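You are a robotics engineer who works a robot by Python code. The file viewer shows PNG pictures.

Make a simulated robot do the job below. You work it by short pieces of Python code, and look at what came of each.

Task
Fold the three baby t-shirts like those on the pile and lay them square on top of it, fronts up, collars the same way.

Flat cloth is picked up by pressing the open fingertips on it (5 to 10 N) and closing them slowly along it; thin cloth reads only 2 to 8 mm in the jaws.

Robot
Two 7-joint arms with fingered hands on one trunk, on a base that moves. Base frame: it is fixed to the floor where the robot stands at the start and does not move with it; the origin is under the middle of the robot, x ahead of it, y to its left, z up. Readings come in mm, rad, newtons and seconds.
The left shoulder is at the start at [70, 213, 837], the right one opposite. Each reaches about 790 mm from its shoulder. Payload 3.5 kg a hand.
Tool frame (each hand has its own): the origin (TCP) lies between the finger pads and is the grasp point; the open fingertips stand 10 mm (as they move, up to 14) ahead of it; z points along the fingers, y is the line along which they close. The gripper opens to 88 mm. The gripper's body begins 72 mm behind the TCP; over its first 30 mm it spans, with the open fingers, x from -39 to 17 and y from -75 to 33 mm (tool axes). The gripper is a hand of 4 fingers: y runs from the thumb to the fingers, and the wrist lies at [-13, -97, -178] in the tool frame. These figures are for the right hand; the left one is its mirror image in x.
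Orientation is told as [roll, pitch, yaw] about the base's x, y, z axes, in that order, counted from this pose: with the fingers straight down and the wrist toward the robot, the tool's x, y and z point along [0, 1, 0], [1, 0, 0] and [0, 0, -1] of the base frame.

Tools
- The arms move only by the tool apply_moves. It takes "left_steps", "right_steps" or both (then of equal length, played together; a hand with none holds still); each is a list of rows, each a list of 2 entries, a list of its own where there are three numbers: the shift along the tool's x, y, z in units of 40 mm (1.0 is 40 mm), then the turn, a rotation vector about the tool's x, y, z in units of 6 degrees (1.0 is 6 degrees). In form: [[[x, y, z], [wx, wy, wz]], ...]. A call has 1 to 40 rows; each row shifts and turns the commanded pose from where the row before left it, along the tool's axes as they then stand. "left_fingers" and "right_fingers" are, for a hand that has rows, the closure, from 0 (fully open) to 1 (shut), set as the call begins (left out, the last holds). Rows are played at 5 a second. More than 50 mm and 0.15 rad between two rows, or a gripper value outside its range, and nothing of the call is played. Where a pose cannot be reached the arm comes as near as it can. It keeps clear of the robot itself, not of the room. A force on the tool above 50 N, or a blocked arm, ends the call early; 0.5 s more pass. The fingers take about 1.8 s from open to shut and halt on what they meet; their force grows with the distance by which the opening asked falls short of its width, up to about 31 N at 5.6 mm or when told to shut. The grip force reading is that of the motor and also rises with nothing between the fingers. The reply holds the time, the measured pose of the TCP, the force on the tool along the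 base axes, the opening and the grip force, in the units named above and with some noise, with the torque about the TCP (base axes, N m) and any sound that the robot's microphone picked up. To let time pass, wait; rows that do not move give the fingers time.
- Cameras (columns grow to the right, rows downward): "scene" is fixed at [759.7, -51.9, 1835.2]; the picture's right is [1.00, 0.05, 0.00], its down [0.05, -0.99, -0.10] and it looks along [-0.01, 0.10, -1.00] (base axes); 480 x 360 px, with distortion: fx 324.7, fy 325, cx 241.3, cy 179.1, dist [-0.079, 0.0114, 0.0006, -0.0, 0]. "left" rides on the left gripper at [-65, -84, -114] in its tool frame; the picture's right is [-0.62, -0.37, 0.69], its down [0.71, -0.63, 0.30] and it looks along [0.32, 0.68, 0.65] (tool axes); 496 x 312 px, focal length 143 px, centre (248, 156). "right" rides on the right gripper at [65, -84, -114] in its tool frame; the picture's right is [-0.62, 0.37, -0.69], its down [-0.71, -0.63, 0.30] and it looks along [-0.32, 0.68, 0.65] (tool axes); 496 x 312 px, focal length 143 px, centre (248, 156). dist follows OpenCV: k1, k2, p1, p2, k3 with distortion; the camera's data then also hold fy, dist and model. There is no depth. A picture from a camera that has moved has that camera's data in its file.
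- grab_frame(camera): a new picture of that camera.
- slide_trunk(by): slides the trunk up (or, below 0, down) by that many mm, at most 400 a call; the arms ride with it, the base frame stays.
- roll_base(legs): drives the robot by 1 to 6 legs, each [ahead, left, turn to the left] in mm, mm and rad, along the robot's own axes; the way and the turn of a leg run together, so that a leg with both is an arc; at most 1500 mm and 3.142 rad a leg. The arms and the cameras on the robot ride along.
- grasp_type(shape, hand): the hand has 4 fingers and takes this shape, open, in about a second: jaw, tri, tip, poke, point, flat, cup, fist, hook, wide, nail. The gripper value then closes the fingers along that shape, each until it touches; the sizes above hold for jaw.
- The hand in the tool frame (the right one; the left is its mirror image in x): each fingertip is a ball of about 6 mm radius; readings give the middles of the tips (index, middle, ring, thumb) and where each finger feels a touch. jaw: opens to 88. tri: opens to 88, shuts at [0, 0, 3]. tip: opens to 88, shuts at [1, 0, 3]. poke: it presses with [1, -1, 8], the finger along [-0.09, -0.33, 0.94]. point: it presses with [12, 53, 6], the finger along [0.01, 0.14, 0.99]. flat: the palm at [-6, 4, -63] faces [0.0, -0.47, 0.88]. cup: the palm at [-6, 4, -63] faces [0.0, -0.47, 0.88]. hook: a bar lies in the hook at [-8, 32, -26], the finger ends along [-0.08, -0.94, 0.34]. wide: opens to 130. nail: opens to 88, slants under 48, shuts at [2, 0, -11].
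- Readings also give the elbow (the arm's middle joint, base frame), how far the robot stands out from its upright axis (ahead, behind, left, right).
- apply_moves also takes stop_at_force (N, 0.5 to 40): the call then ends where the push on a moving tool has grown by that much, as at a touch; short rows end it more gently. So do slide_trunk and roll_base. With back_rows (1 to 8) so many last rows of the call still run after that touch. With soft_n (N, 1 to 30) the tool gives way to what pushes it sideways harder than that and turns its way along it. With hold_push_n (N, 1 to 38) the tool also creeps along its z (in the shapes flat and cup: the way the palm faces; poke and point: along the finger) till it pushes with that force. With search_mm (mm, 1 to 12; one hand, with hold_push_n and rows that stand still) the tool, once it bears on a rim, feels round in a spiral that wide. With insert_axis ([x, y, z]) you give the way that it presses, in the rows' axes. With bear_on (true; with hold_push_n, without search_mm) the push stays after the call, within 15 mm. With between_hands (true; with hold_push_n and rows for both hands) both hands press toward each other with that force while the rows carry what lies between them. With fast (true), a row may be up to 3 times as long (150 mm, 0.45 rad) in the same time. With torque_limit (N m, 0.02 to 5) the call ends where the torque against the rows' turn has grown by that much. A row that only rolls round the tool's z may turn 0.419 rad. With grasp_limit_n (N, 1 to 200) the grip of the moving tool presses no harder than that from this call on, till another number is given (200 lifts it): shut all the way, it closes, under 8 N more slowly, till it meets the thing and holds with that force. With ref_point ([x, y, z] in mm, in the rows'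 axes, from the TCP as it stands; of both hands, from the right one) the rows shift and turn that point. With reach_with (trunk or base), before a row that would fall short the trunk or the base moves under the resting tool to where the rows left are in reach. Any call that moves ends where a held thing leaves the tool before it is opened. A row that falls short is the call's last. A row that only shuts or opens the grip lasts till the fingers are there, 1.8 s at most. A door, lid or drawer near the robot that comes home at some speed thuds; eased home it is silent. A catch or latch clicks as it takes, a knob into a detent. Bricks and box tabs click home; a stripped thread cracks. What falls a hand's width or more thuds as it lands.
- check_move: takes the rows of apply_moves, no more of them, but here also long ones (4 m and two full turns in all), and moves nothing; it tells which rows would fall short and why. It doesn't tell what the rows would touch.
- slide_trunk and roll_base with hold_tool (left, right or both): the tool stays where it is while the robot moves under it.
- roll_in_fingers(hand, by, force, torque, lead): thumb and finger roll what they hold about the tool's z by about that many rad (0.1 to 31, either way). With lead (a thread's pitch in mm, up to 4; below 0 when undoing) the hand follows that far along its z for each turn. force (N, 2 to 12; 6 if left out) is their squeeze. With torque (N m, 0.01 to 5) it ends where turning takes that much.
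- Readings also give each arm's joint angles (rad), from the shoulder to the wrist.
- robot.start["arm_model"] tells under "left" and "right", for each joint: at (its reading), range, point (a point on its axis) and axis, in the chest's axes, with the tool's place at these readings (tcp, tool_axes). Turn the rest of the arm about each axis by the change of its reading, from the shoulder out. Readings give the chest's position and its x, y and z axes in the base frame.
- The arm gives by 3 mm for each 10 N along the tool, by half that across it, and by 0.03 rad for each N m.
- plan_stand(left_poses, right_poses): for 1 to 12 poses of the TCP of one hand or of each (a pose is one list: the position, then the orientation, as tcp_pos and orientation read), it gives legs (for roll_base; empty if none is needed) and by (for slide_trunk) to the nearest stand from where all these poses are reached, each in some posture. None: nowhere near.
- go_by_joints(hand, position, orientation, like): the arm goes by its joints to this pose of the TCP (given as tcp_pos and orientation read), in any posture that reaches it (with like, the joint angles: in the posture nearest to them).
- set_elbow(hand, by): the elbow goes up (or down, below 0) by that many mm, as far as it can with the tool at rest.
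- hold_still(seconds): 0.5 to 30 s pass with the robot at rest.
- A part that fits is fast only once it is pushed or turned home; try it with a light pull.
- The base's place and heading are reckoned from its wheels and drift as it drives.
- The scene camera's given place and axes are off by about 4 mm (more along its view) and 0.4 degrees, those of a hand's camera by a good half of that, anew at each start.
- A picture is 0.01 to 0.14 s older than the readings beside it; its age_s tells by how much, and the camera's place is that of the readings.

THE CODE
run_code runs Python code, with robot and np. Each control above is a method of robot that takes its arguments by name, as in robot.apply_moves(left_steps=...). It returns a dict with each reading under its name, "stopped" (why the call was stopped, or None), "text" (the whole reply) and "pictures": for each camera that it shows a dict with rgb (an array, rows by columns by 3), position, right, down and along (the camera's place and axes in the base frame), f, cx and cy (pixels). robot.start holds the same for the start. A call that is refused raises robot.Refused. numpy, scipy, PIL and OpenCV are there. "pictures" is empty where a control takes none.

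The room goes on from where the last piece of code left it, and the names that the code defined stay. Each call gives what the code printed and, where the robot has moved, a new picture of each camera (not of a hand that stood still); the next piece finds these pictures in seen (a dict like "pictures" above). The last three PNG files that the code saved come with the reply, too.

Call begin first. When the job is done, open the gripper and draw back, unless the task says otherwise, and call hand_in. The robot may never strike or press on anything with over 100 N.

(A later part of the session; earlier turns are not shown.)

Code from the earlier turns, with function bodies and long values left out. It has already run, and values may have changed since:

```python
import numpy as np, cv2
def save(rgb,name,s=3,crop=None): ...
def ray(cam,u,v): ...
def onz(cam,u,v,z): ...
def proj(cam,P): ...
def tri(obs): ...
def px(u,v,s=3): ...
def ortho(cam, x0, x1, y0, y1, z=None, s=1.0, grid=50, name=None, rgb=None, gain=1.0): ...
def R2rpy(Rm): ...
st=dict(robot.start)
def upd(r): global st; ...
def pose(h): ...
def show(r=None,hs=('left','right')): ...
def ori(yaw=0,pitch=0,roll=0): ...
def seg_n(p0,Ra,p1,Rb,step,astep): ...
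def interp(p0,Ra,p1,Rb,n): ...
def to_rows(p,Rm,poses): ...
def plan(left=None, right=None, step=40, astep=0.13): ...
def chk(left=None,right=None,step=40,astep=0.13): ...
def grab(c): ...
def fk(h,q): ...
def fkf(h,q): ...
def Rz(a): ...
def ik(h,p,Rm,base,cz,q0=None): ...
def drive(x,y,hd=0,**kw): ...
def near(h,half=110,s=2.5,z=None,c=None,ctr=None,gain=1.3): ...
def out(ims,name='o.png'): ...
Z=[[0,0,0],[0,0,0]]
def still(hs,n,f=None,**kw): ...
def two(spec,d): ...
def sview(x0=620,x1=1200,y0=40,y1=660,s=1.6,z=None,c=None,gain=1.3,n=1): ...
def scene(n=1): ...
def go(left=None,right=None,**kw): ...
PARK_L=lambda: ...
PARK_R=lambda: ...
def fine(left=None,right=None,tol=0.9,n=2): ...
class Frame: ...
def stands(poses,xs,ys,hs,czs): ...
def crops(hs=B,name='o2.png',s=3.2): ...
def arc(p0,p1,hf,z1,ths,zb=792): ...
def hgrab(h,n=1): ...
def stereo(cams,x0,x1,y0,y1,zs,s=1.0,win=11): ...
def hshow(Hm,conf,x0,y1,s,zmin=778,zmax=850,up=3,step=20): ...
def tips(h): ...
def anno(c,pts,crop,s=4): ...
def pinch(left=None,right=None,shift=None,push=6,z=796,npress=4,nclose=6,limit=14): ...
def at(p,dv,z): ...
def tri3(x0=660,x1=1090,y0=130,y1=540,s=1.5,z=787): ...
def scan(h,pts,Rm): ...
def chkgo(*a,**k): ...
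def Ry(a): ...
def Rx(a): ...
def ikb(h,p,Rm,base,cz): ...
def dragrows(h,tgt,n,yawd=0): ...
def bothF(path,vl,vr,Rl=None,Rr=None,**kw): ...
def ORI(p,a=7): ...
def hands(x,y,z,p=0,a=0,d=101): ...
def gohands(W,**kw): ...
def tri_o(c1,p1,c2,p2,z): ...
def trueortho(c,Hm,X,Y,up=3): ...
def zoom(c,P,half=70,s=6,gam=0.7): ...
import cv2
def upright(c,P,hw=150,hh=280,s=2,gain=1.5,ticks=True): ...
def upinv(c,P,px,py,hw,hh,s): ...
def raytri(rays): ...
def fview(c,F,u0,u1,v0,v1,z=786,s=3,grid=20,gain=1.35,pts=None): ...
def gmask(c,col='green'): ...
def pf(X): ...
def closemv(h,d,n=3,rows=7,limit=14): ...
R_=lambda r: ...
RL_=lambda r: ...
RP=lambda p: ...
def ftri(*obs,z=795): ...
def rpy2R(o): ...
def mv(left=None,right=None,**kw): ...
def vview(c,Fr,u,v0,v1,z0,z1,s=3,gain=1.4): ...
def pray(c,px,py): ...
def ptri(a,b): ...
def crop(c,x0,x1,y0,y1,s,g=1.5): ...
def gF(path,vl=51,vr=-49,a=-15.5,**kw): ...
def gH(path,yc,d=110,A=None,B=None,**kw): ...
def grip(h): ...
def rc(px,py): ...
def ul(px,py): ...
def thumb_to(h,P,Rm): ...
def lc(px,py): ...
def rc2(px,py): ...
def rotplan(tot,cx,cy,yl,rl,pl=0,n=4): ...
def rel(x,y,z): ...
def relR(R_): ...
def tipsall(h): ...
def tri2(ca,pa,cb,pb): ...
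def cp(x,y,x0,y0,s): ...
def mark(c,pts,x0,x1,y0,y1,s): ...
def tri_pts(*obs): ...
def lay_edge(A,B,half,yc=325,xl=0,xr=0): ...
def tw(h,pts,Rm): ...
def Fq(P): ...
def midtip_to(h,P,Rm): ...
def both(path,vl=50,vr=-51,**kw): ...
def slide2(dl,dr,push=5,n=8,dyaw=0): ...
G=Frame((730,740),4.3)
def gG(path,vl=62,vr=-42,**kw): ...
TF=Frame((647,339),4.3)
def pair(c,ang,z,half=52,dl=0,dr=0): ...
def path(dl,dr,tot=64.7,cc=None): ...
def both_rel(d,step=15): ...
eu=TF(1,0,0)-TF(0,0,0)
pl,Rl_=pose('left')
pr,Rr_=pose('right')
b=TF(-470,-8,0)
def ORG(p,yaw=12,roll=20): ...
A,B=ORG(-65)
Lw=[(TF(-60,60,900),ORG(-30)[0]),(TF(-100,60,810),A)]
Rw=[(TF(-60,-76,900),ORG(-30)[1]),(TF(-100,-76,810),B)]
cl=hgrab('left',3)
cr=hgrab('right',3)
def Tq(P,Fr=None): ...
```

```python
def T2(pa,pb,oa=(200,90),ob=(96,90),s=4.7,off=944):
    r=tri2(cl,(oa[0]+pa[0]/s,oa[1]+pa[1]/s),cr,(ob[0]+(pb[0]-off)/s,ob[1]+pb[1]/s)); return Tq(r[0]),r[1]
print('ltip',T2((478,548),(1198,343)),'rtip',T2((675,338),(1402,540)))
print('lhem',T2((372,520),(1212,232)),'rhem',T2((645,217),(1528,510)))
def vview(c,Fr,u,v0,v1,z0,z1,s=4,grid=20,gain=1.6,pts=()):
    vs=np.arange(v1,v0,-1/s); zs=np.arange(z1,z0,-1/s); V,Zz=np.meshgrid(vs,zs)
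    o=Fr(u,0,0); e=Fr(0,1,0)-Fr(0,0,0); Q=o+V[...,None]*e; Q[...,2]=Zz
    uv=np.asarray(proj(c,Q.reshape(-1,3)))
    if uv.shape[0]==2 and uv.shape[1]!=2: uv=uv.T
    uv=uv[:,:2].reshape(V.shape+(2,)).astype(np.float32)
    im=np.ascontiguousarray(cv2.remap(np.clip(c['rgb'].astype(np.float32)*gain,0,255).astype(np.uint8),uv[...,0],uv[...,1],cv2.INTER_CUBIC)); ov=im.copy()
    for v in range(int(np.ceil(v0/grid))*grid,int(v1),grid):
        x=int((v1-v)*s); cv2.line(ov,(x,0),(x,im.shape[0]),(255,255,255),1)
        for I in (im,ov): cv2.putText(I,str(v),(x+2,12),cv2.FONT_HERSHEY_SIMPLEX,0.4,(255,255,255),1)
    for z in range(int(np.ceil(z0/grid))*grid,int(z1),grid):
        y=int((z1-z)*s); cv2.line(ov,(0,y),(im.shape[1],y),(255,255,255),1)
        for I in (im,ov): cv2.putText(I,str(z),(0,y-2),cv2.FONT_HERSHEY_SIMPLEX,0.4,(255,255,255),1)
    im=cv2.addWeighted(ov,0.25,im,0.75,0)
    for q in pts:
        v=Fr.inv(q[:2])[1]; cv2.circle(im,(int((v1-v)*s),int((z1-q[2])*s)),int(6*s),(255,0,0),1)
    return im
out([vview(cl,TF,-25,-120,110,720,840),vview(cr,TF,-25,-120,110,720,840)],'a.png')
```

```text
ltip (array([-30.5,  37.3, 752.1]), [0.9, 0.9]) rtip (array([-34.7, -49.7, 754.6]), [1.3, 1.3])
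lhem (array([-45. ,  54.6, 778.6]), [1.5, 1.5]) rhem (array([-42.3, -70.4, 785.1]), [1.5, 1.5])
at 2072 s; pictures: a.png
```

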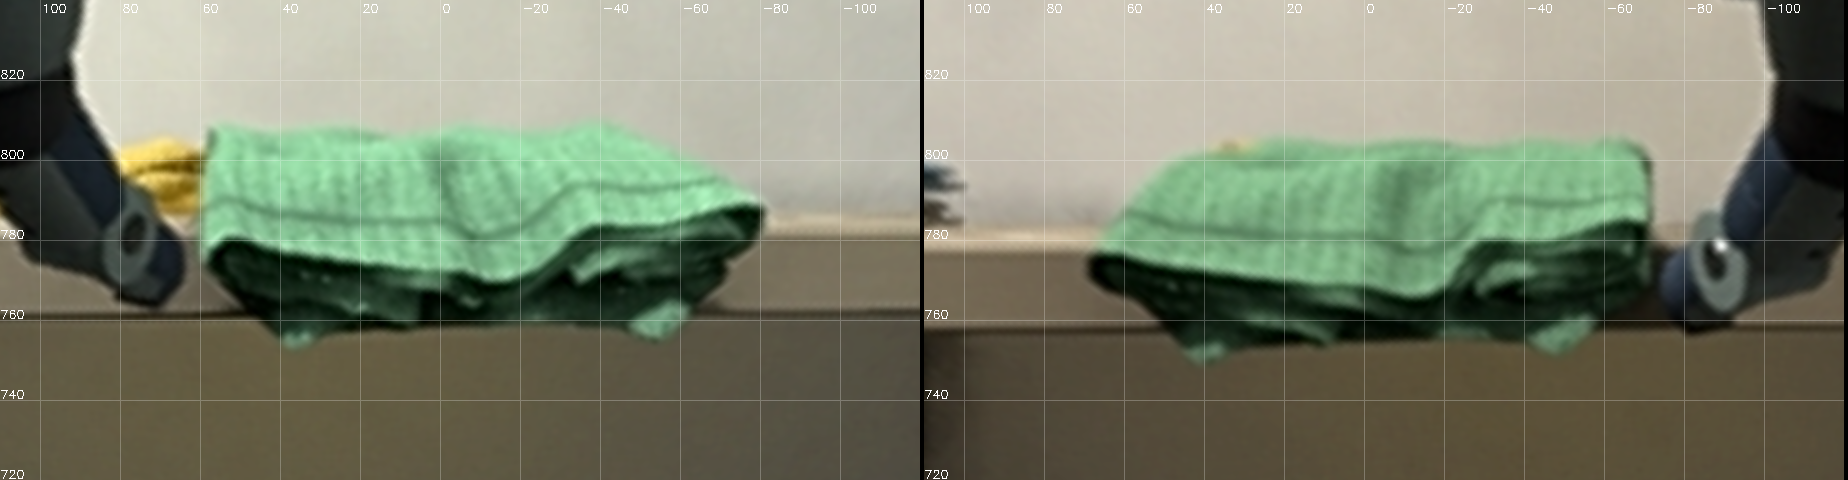

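```python
A,B=ORG(-80)
go(left=[(TF(-95,44,782),A)],right=[(TF(-95,-56,782),B)],step=20,quiet=True,lf=0.0,rf=0.0)
still(('left','right'),2)
print([Tq(t) for t in tips('left')],[Tq(t) for t in tips('right')])
go(left=[(TF(-30,42,782),A)],right=[(TF(-30,-54,782),B)],step=15,quiet=True)
go(left=[(TF(-11,42,782),A)],right=[(TF(-11,-54,782),B)],step=6,quiet=True,stop_at_force=3); show()
print([Tq(t) for t in tipsall('left')],[Tq(t) for t in tipsall('right')])
cl=hgrab('left',3); cr=hgrab('right',3)
out([crop(cl,190,400,60,250,4.5),crop(cr,96,306,60,250,4.5)],'b.png')
```

```text
[array([-83.7,  33.7, 826.5]), array([-101.7,   54.4,  733.5])] [array([-85.4, -45.4, 827.3]), array([-102.8,  -66.2,  733.1])]
t 2076.2 stopped None base [178.9, 294.9, 0.09] chestz 1183.7
  left [632.0, 380.3, 783.1] [ 29.7 -74.8 -46.5] F [-0.7, 0.4, 0.9] w 85.3 g 0.0
  right [639.2, 284.9, 781.7] [-29.6 -74.7  55.1] F [0.3, -0.2, 0.2] w 82.7 g 0.0
[array([ -2. ,  32.7, 828.1]), array([-45.2,  62.5, 789.9]), array([-47.3,  78.6, 791. ]), array([-19.3,  52.8, 734.8])] [array([ -2. , -43.7, 828.2]), array([-46.5, -74.6, 789.4]), array([-48.4, -89.1, 789.4]), array([-19. , -63.7, 733.8])]
at 2076 s; pictures: scene, right, left, b.png
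```

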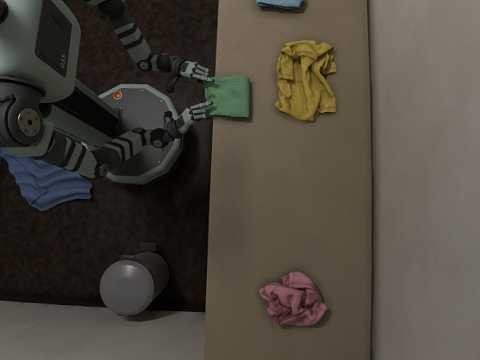

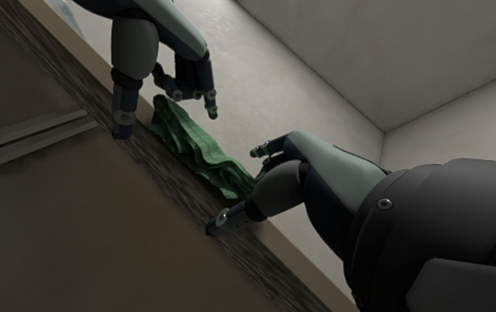

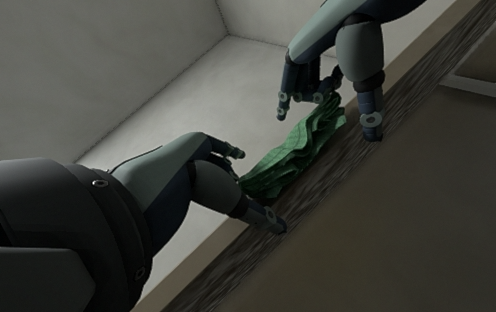

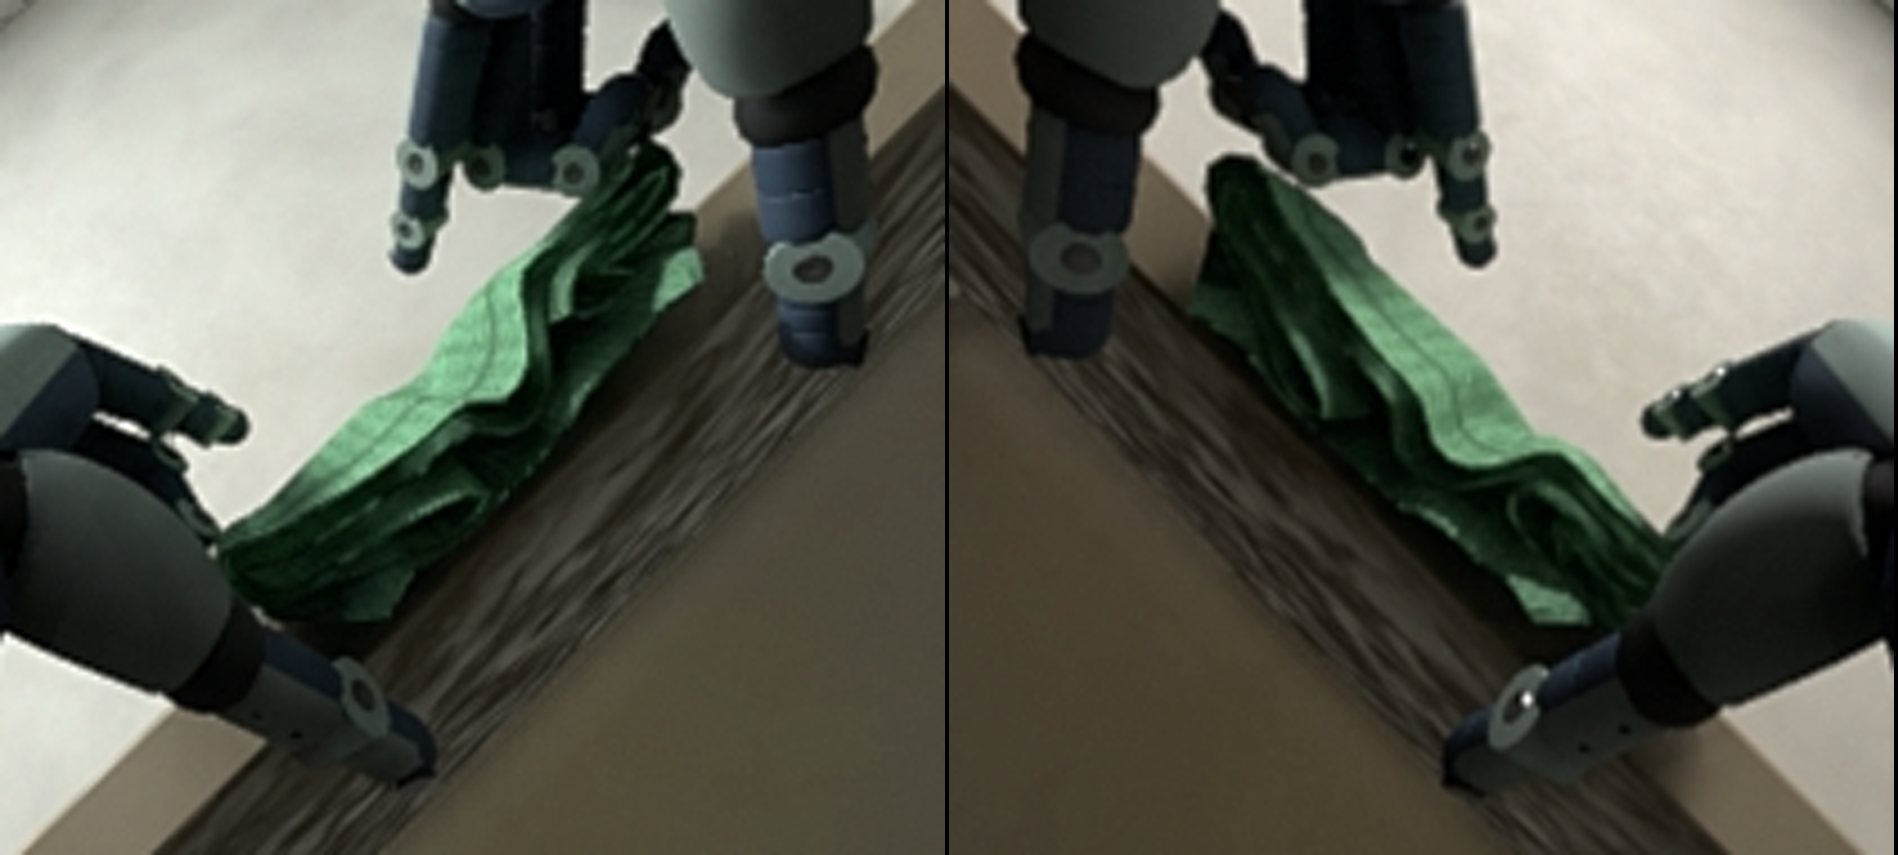

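```python
go(left=[(TF(-11,41,792),A)],right=[(TF(-11,-53,792),B)],step=5,quiet=True,lf=0.4,rf=0.4)
still(('left','right'),2); show()
print([Tq(t) for t in tips('left')],[Tq(t) for t in tips('right')])
c1=hgrab('left',2); c2=hgrab('right',2)
upd(robot.apply_moves(left_steps=[Z]*7,right_steps=[Z]*7,left_fingers=1.0,right_fingers=1.0,grasp_limit_n=12)); show()
print([st[h+'_fingertips'][::3] for h in ('left','right')])
print([Tq(t) for t in tips('left')],[Tq(t) for t in tips('right')])
cl=hgrab('left',3); cr=hgrab('right',3)
out([crop(c1,190,400,60,250,4.5),crop(c2,96,306,60,250,4.5)],'a.png')
out([crop(cl,190,400,60,250,4.5),crop(cr,96,306,60,250,4.5)],'b.png')
```

```text
t 2078.1 stopped None base [178.9, 294.9, 0.09] chestz 1183.7
  left [634.4, 379.5, 792.9] [ 30.3 -74.6 -46.6] F [-0.2, 0.1, 0.4] w 52.4 g 0.1
  right [641.4, 284.9, 791.3] [-29.7 -74.7  55.1] F [-0.2, 0.3, -0.1] w 52.5 g 0.2
[array([ -1.5,  33. , 822.5]), array([-13.2,  47.2, 760.8])] [array([ -2. , -46. , 821.4]), array([-13.1, -59.2, 758.5])]
t 2081.2 stopped None base [178.9, 294.9, 0.09] chestz 1183.8
  left [634.3, 379.5, 793.1] [ 30.1 -74.6 -46.8] F [0.5, -0.3, 0.5] w 0.0 g 11.9
  right [641.4, 284.9, 791.4] [-29.7 -74.7  55.1] F [0.2, 0.2, 0.9] w 0.1 g 11.5
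[[[-1.0, 4.2, 3.8], [0.2, -10.5, 3.9]], [[0.9, 4.2, 5.0], [0.2, -10.8, 2.6]]]
[array([ -5.8,  38.3, 796.1]), array([ -7.7,  42.4, 782.1])] [array([ -4.7, -50.2, 794.2]), array([ -9.1, -54.7, 780.4])]
at 2081 s; pictures: scene, right, left, a.png, b.png
```

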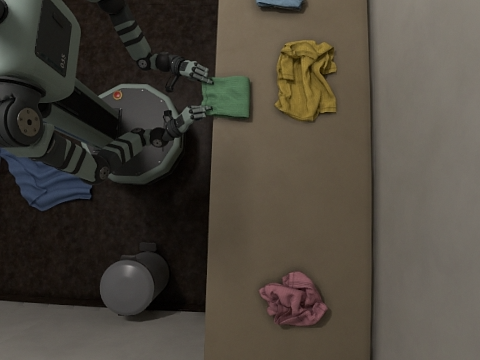

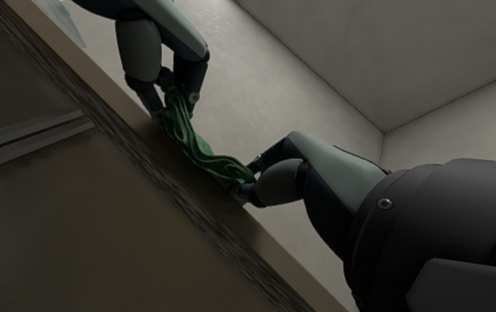

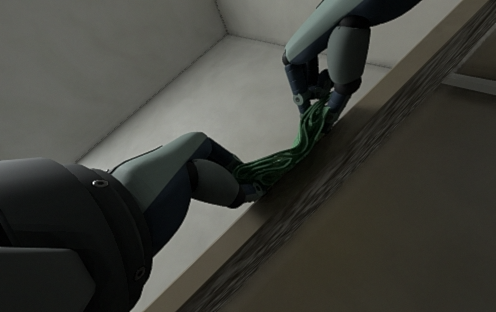

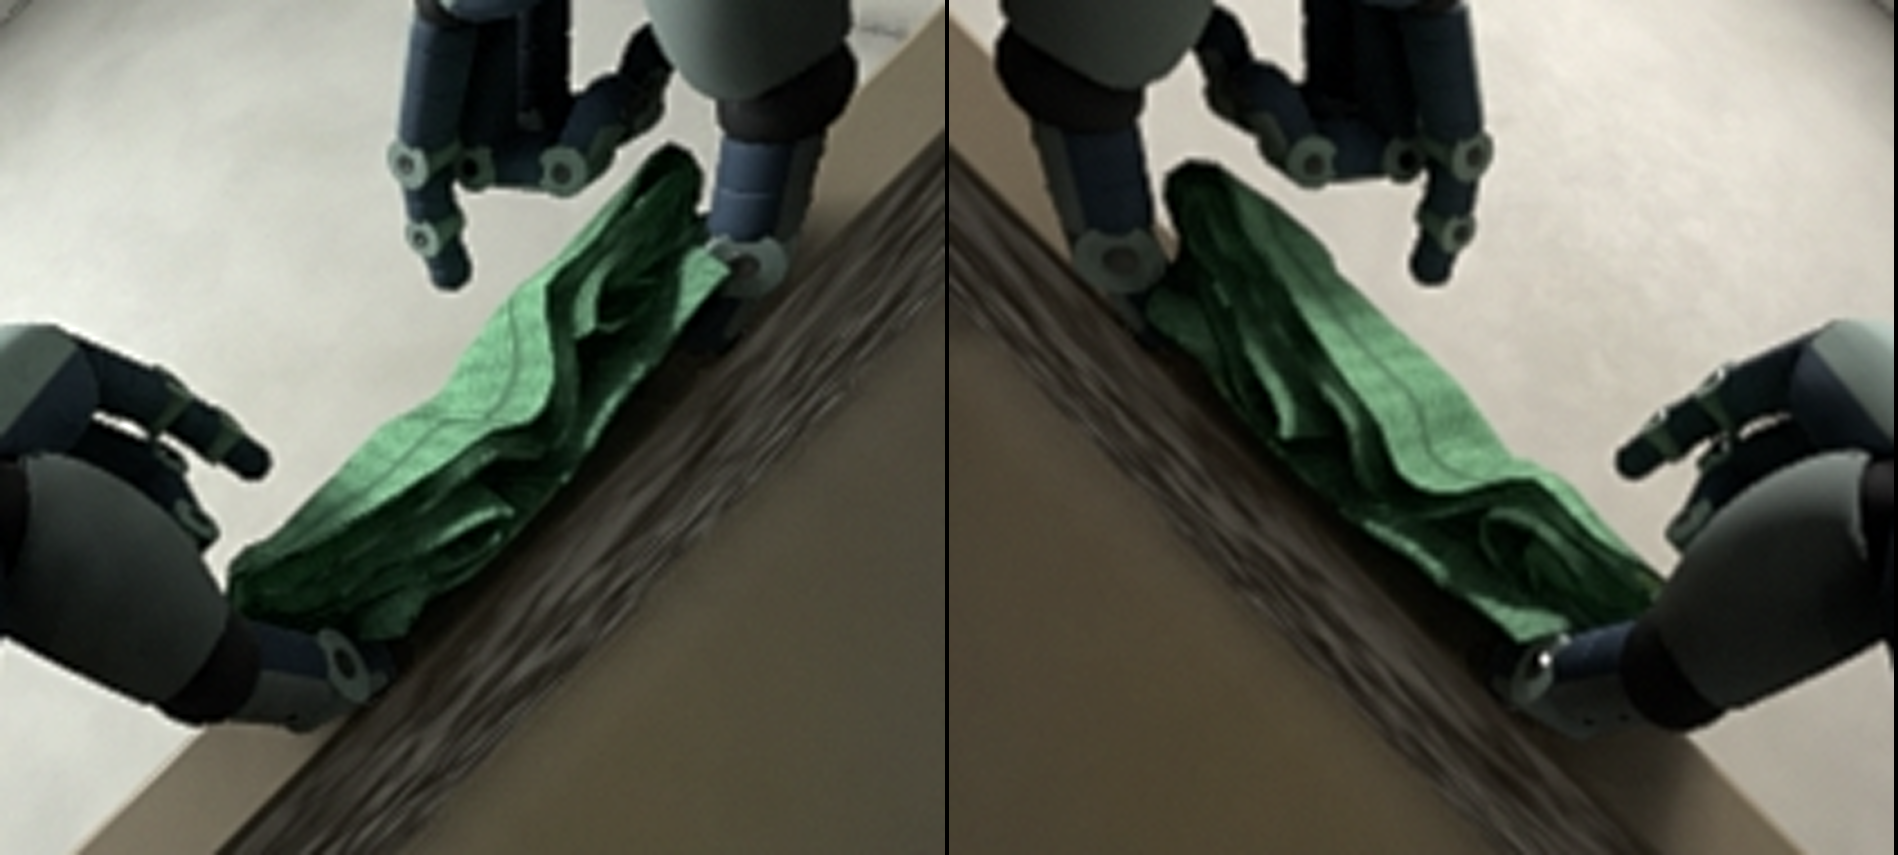

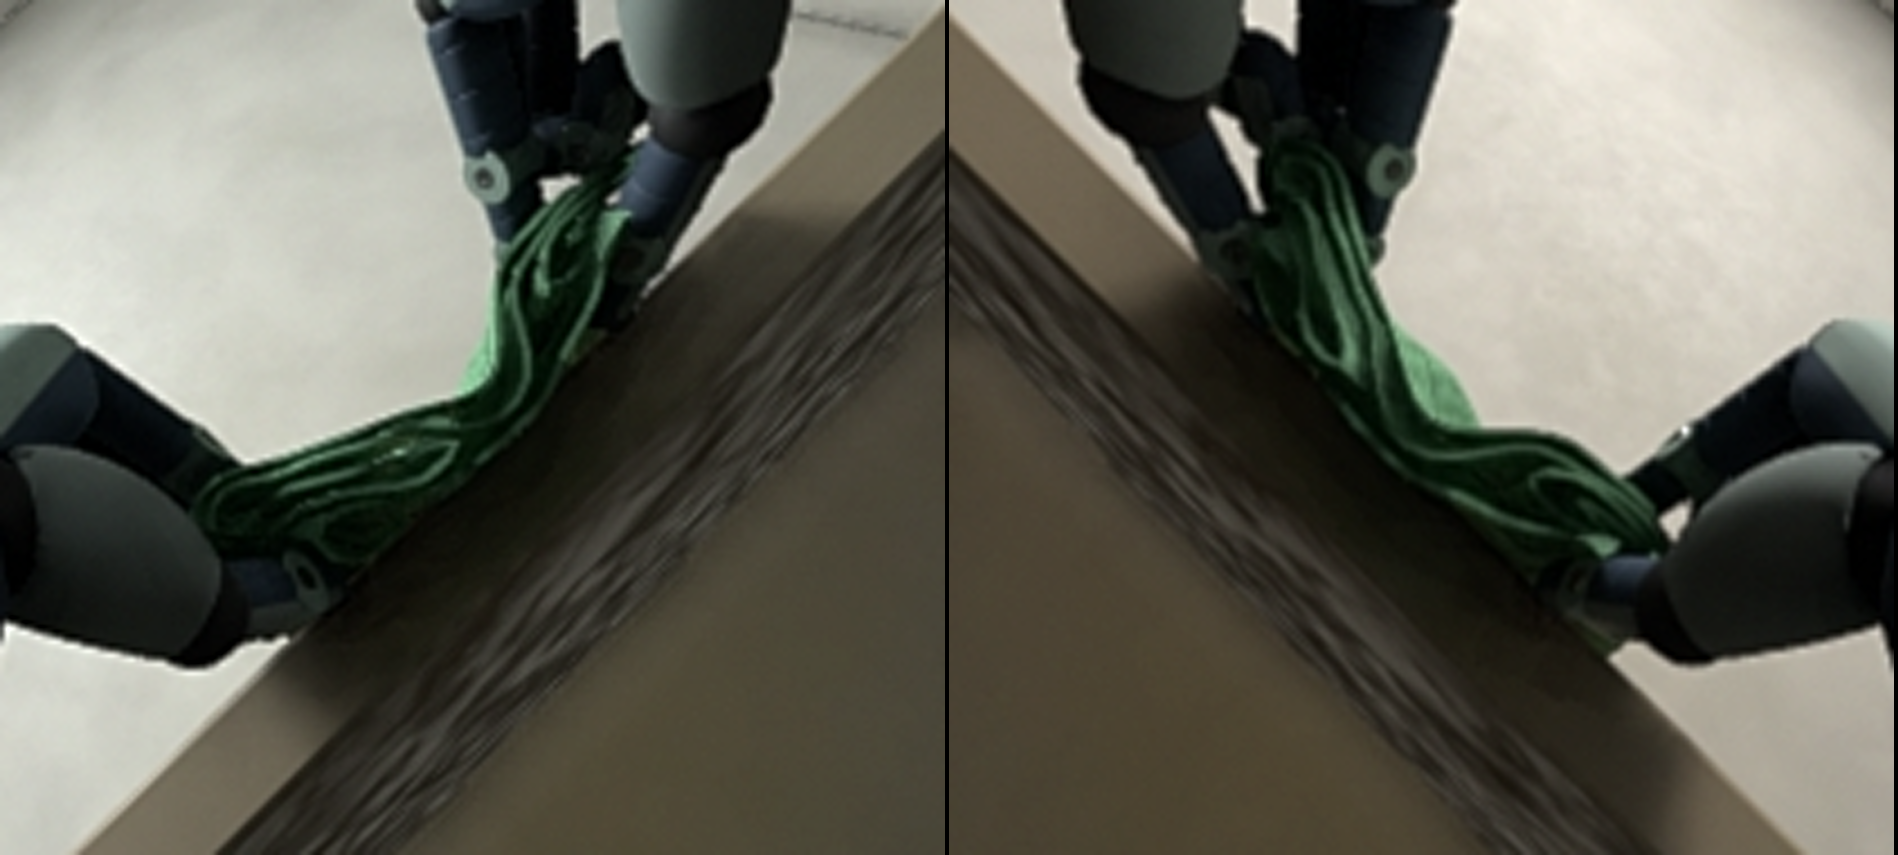

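```python
def gP(Fr,path,vl,vr,yaw=12,roll=20,**kw):
    kw.setdefault('quiet',True)
    return go(left=[(Fr(u,vl,z),ORG(p,yaw,roll)[0]) for u,z,p in path],right=[(Fr(u,vr,z),ORG(p,yaw,roll)[1]) for u,z,p in path],**kw)
gP(TF,[(-9,815,-74),(3,855,-55),(30,900,-35),(55,940,-15),(55,1010,0)],42,-54,step=12); show()
print([st[h+'_fingertips'][::3] for h in ('left','right')])
cl=hgrab('left',3); cr=hgrab('right',3)
out([crop(cl,190,400,80,290,4.5),crop(cr,96,306,80,290,4.5)],'b.png')
out([vview(cl,TF,55,-110,100,840,1060,s=3.5),vview(cr,TF,55,-110,100,840,1060,s=3.5)],'a.png')
```

```text
t 2085.9 stopped None base [178.9, 294.9, 0.09] chestz 1182.4
  left [698.7, 385.3, 1007.9] [-20.1   0.2  -7.6] F [0.6, 0.3, -0.6] w 0.0 g 12.4
  right [705.6, 291.1, 1009.8] [19.8  0.1 16.2] F [-0.8, -0.4, 0.1] w 0.1 g 11.6
[[[-0.7, 3.0, 2.8], [1.3, -11.6, 2.7]], [[1.9, 2.8, 3.1], [-1.4, -12.5, 4.0]]]
at 2086 s; pictures: scene, right, left, b.png, a.png
```

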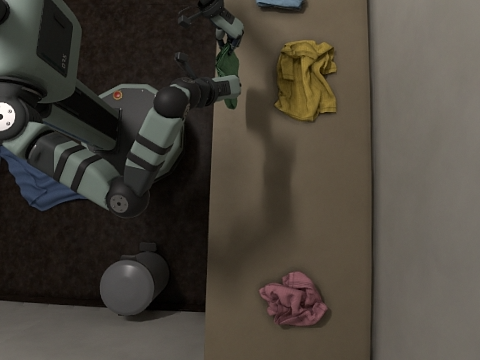

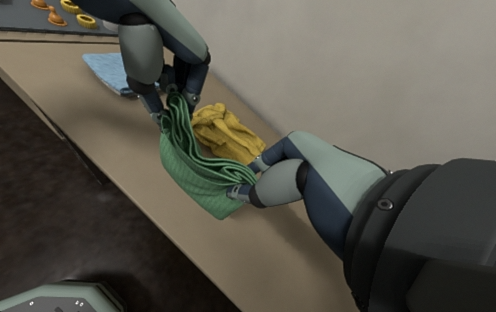

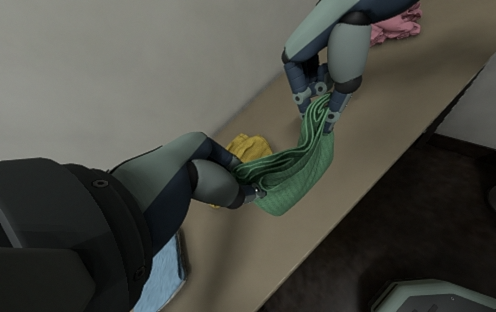

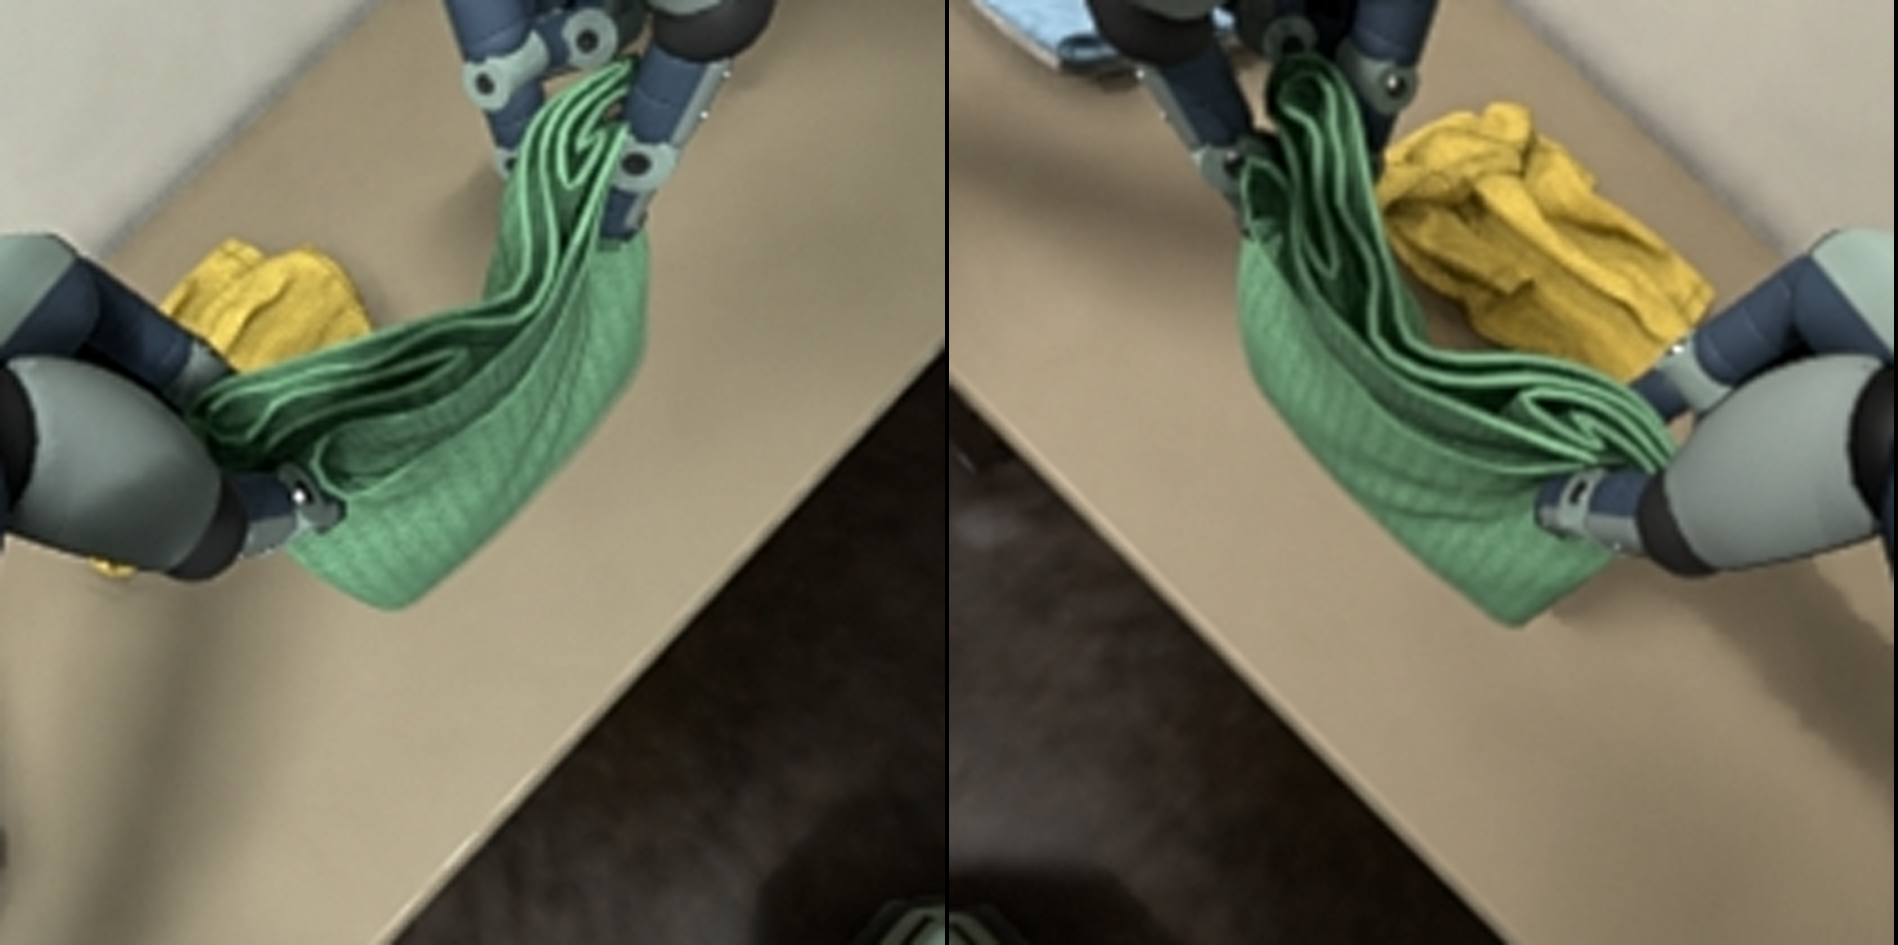

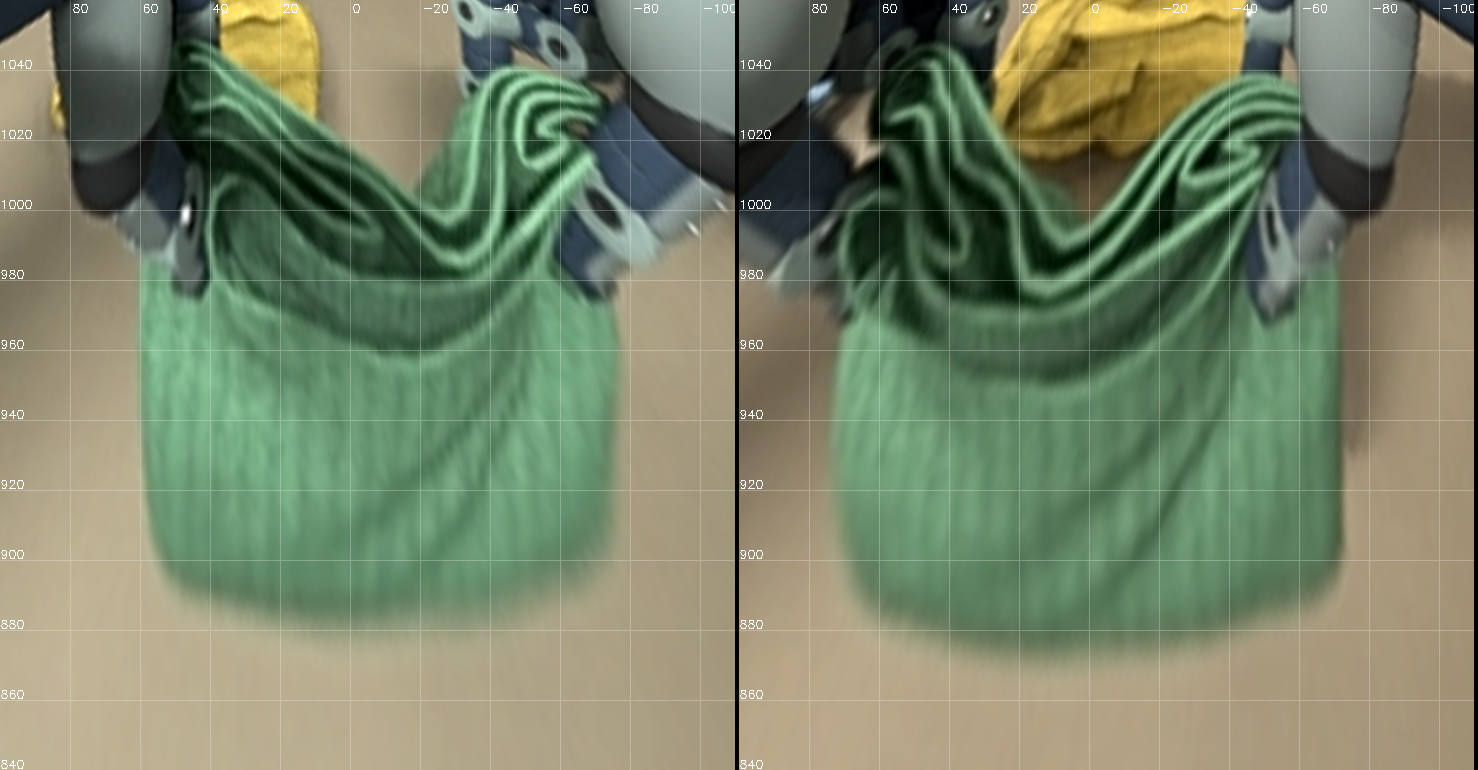

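```python
go(left=[(TF(10,45,1030),ORG(0)[0])],right=[(TF(10,-57,1030),ORG(0)[1])],step=12,quiet=True)
b=G(-520,8,0); drive(b[0],b[1],4.3); show()
print([Tq(pose(h)[0],G) for h in ('left','right')])
cl=hgrab('left',3); cr=hgrab('right',3)
out([cl['rgb'],cr['rgb']],'a.png')
out([fview(cl,G,-140,240,-140,140,z=819,s=2.5),fview(cr,G,-140,240,-140,140,z=819,s=2.5)],'b.png')
```

```text
base [218.3, 716.5, 0.086] None
t 2091.9 stopped None base [218.3, 716.5, 0.086] chestz 1193.8
  left [690.1, 806.1, 1029.9] [-20.1   0.2  -7.6] F [0.5, 0.2, 0.0] w 0.0 g 12.0
  right [698.0, 705.1, 1030.8] [19.8 -0.1 16.3] F [-0.3, -0.1, 0.1] w 0.1 g 11.8
[array([ -34.8,   68.9, 1029.9]), array([ -34.5,  -32.4, 1030.8])]
at 2092 s; pictures: scene, right, left, a.png, b.png
```

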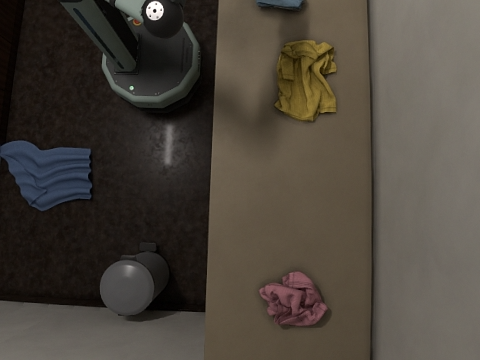

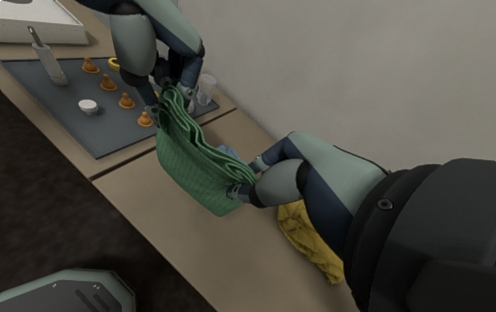

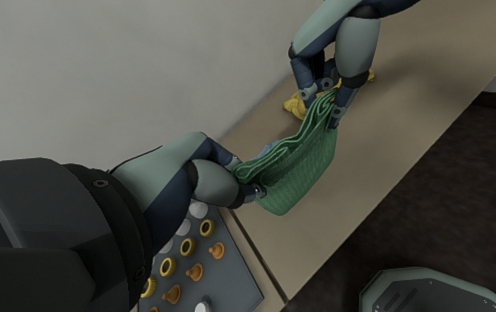

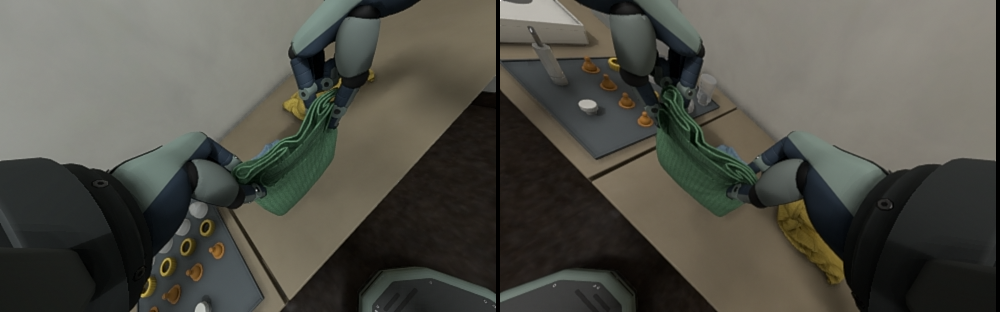

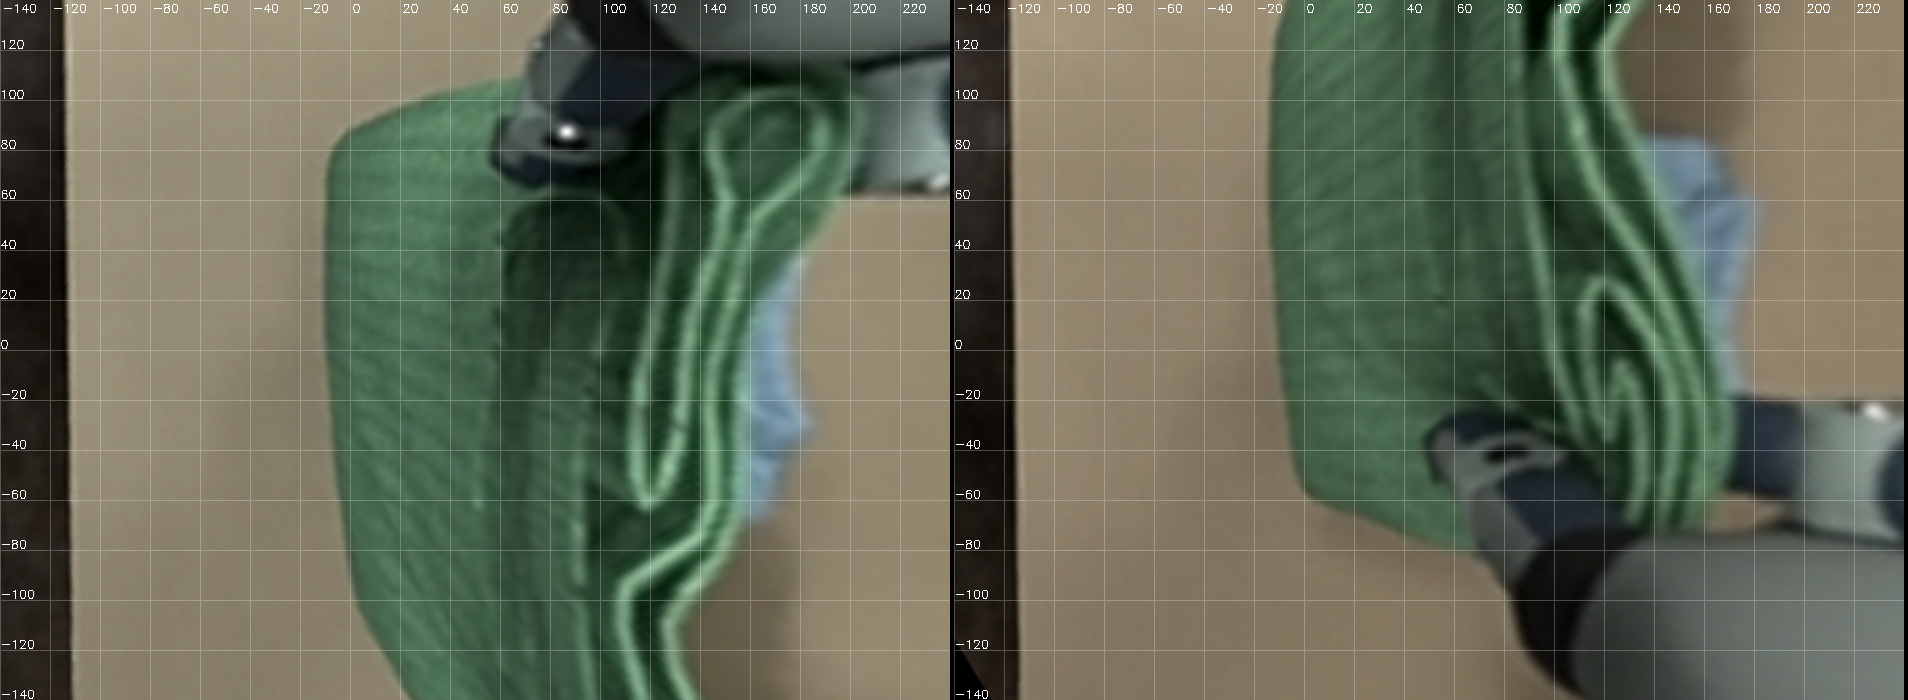

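```python
b=G(-400,8,0); drive(b[0],b[1],4.3)
upd(robot.slide_trunk(by=-60))
gP(G,[(170,1000,0)],59,-43,step=15); show()
cl=hgrab('left',3); cr=hgrab('right',3)
out([fview(cl,G,-140,240,-140,140,z=817,s=2.5),fview(cr,G,-140,240,-140,140,z=817,s=2.5)],'b.png')
arc=[(20,975,5),(25,955,10),(60,935,22),(100,905,35),(130,875,45),(150,850,52)]
print(chk(left=[(G(u,59,z),ORG(p)[0]) for u,z,p in arc],right=[(G(u,-43,z),ORG(p)[1]) for u,z,p in arc])['text'])
```

```text
base [330.2, 715.8, 0.09] None
t 2096.5 stopped None base [330.2, 715.8, 0.09] chestz 1135.2
  left [896.0, 812.0, 999.9] [-20.1   0.2  -7.6] F [-0.8, -0.6, -1.3] w 0.0 g 12.0
  right [904.2, 709.5, 999.7] [19.9  0.1 16.4] F [-0.8, 0.5, -0.1] w 0.1 g 12.1
every row is in reach
left fingertips at the last pose, as now bent (base frame): [[875.0, 809.0, 845.0], [909.0, 837.0, 873.0], [910.0, 852.0, 873.0], [865.0, 813.0, 856.0]]
right fingertips at the last pose, as now bent (base frame): [[882.0, 711.0, 847.0], [921.0, 688.0, 875.0], [922.0, 673.0, 874.0], [872.0, 706.0, 857.0]]
at 2098 s; pictures: scene, right, left, b.png
```

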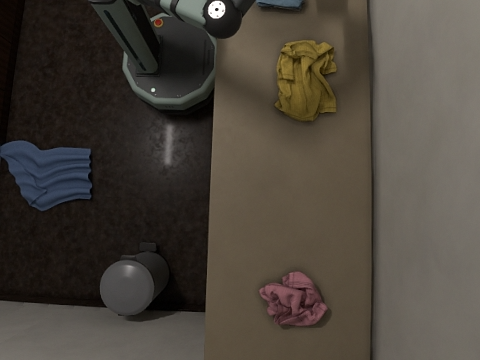

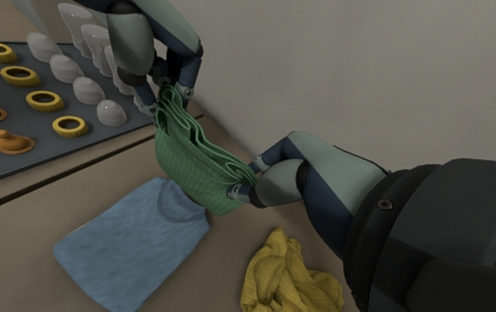

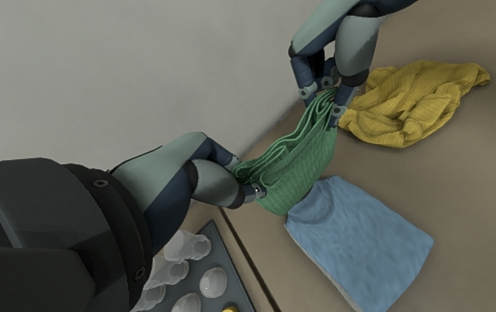

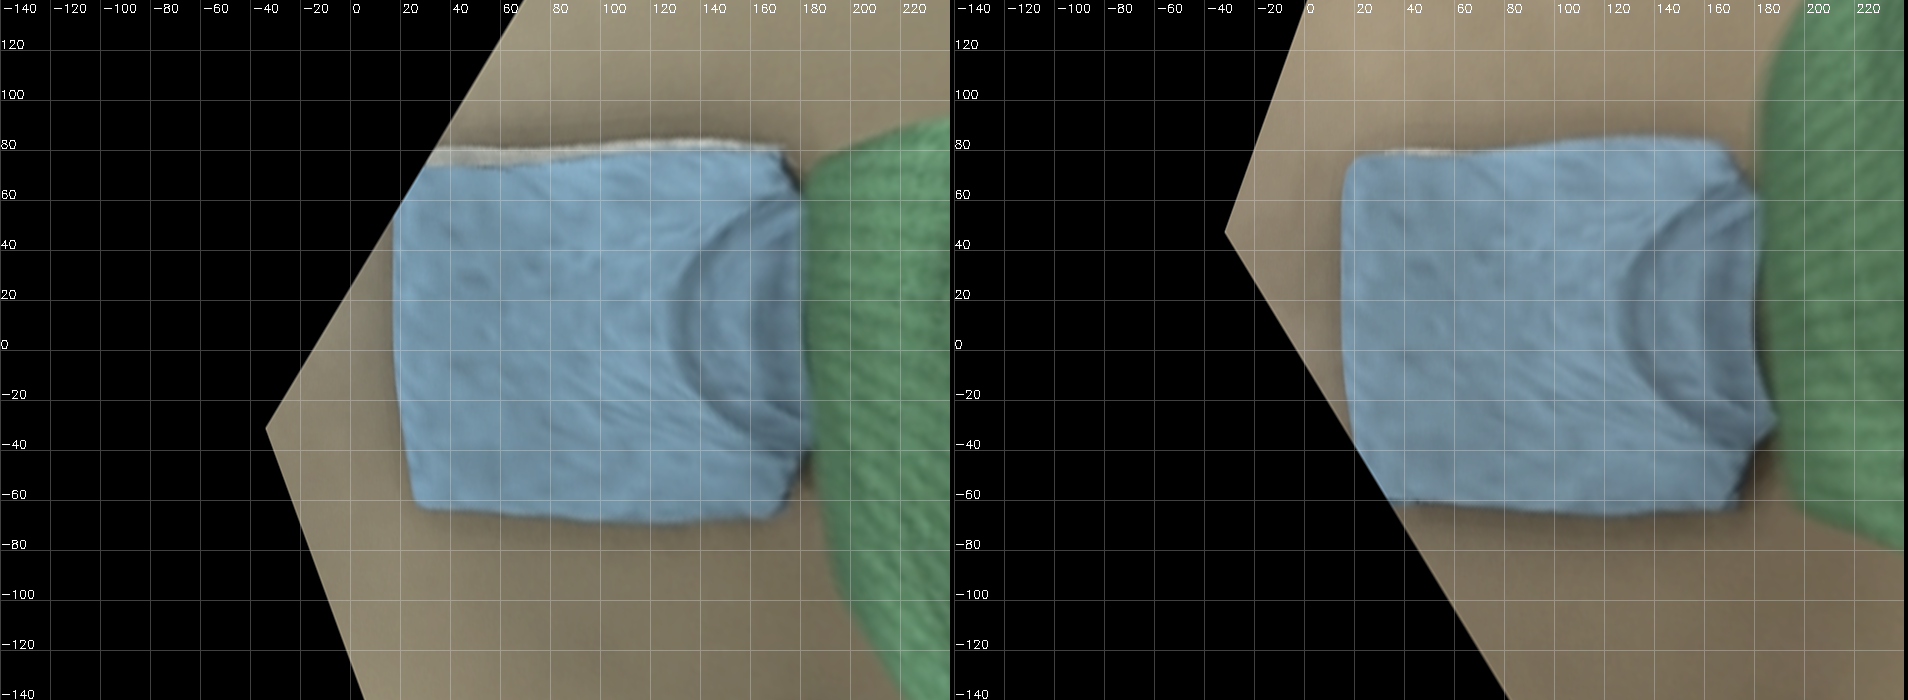

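```python
arc=[(30,950,12),(65,935,25),(100,910,38),(128,878,50),(147,850,60)]
print(chk(left=[(G(u,59,z),ORG(p)[0]) for u,z,p in [(8,985,0),(8,955,4)]+arc+[(200,860,60)]],right=[(G(u,-43,z),ORG(p)[1]) for u,z,p in [(8,985,0),(8,955,4)]+arc+[(200,860,60)]])['text'])
gP(G,[(60,1000,0),(8,985,0)],59,-43,step=15)
still(('left','right'),3)
c1=hgrab('left',2); c2=hgrab('right',2)
gP(G,[(8,955,4)]+arc[:3],59,-43,step=8); show()
cl=hgrab('left',3); cr=hgrab('right',3)
out([c1['rgb'],c2['rgb'],cl['rgb'],cr['rgb']],'a.png')
out([fview(cl,G,-60,240,-120,130,z=828,s=3),fview(cr,G,-60,240,-120,130,z=828,s=3)],'b.png')
```

```text
left hand would fall short: row 16, 17, 18 (row 16: the arm is stretched; short by 5.0 mm and 0.035 rad; no clear posture reaches the last pose from here; it does with the base 100.0 mm ahead and 0.0 to the left and the trunk moved by -150.0; it does with the tool turned by [0.14, -0.471, 0.175] rad about the base axes; with reach_with the robot looks for a place from which the rows are in reach)
right hand would fall short: row 16, 17, 18 (row 16: the arm is stretched; short by 3.0 mm and 0.017 rad; no clear posture reaches the last pose from here; it does with the base 100.0 mm ahead and 0.0 to the left; it does with the tool turned by [0.122, -0.262, -0.436] rad about the base axes; with reach_with the robot looks for a place from which the rows are in reach)
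left fingertips at the last pose, as now bent (base frame): [[924.0, 812.0, 855.0], [962.0, 841.0, 878.0], [962.0, 856.0, 878.0], [916.0, 816.0, 867.0]]
right fingertips at the last pose, as now bent (base frame): [[931.0, 715.0, 857.0], [974.0, 692.0, 880.0], [975.0, 677.0, 879.0], [923.0, 710.0, 868.0]]
t 2105.8 stopped None base [330.2, 715.8, 0.09] chestz 1133.0
  left [826.0, 804.5, 909.0] [-28.9  36.7 -10.7] F [-0.2, -0.3, -0.4] w 0.0 g 12.4
  right [831.5, 704.4, 908.8] [29.3 36.8 19.2] F [-0.3, -0.5, 0.0] w 0.1 g 12.0
at 2106 s; pictures: scene, right, left, a.png, b.png
```

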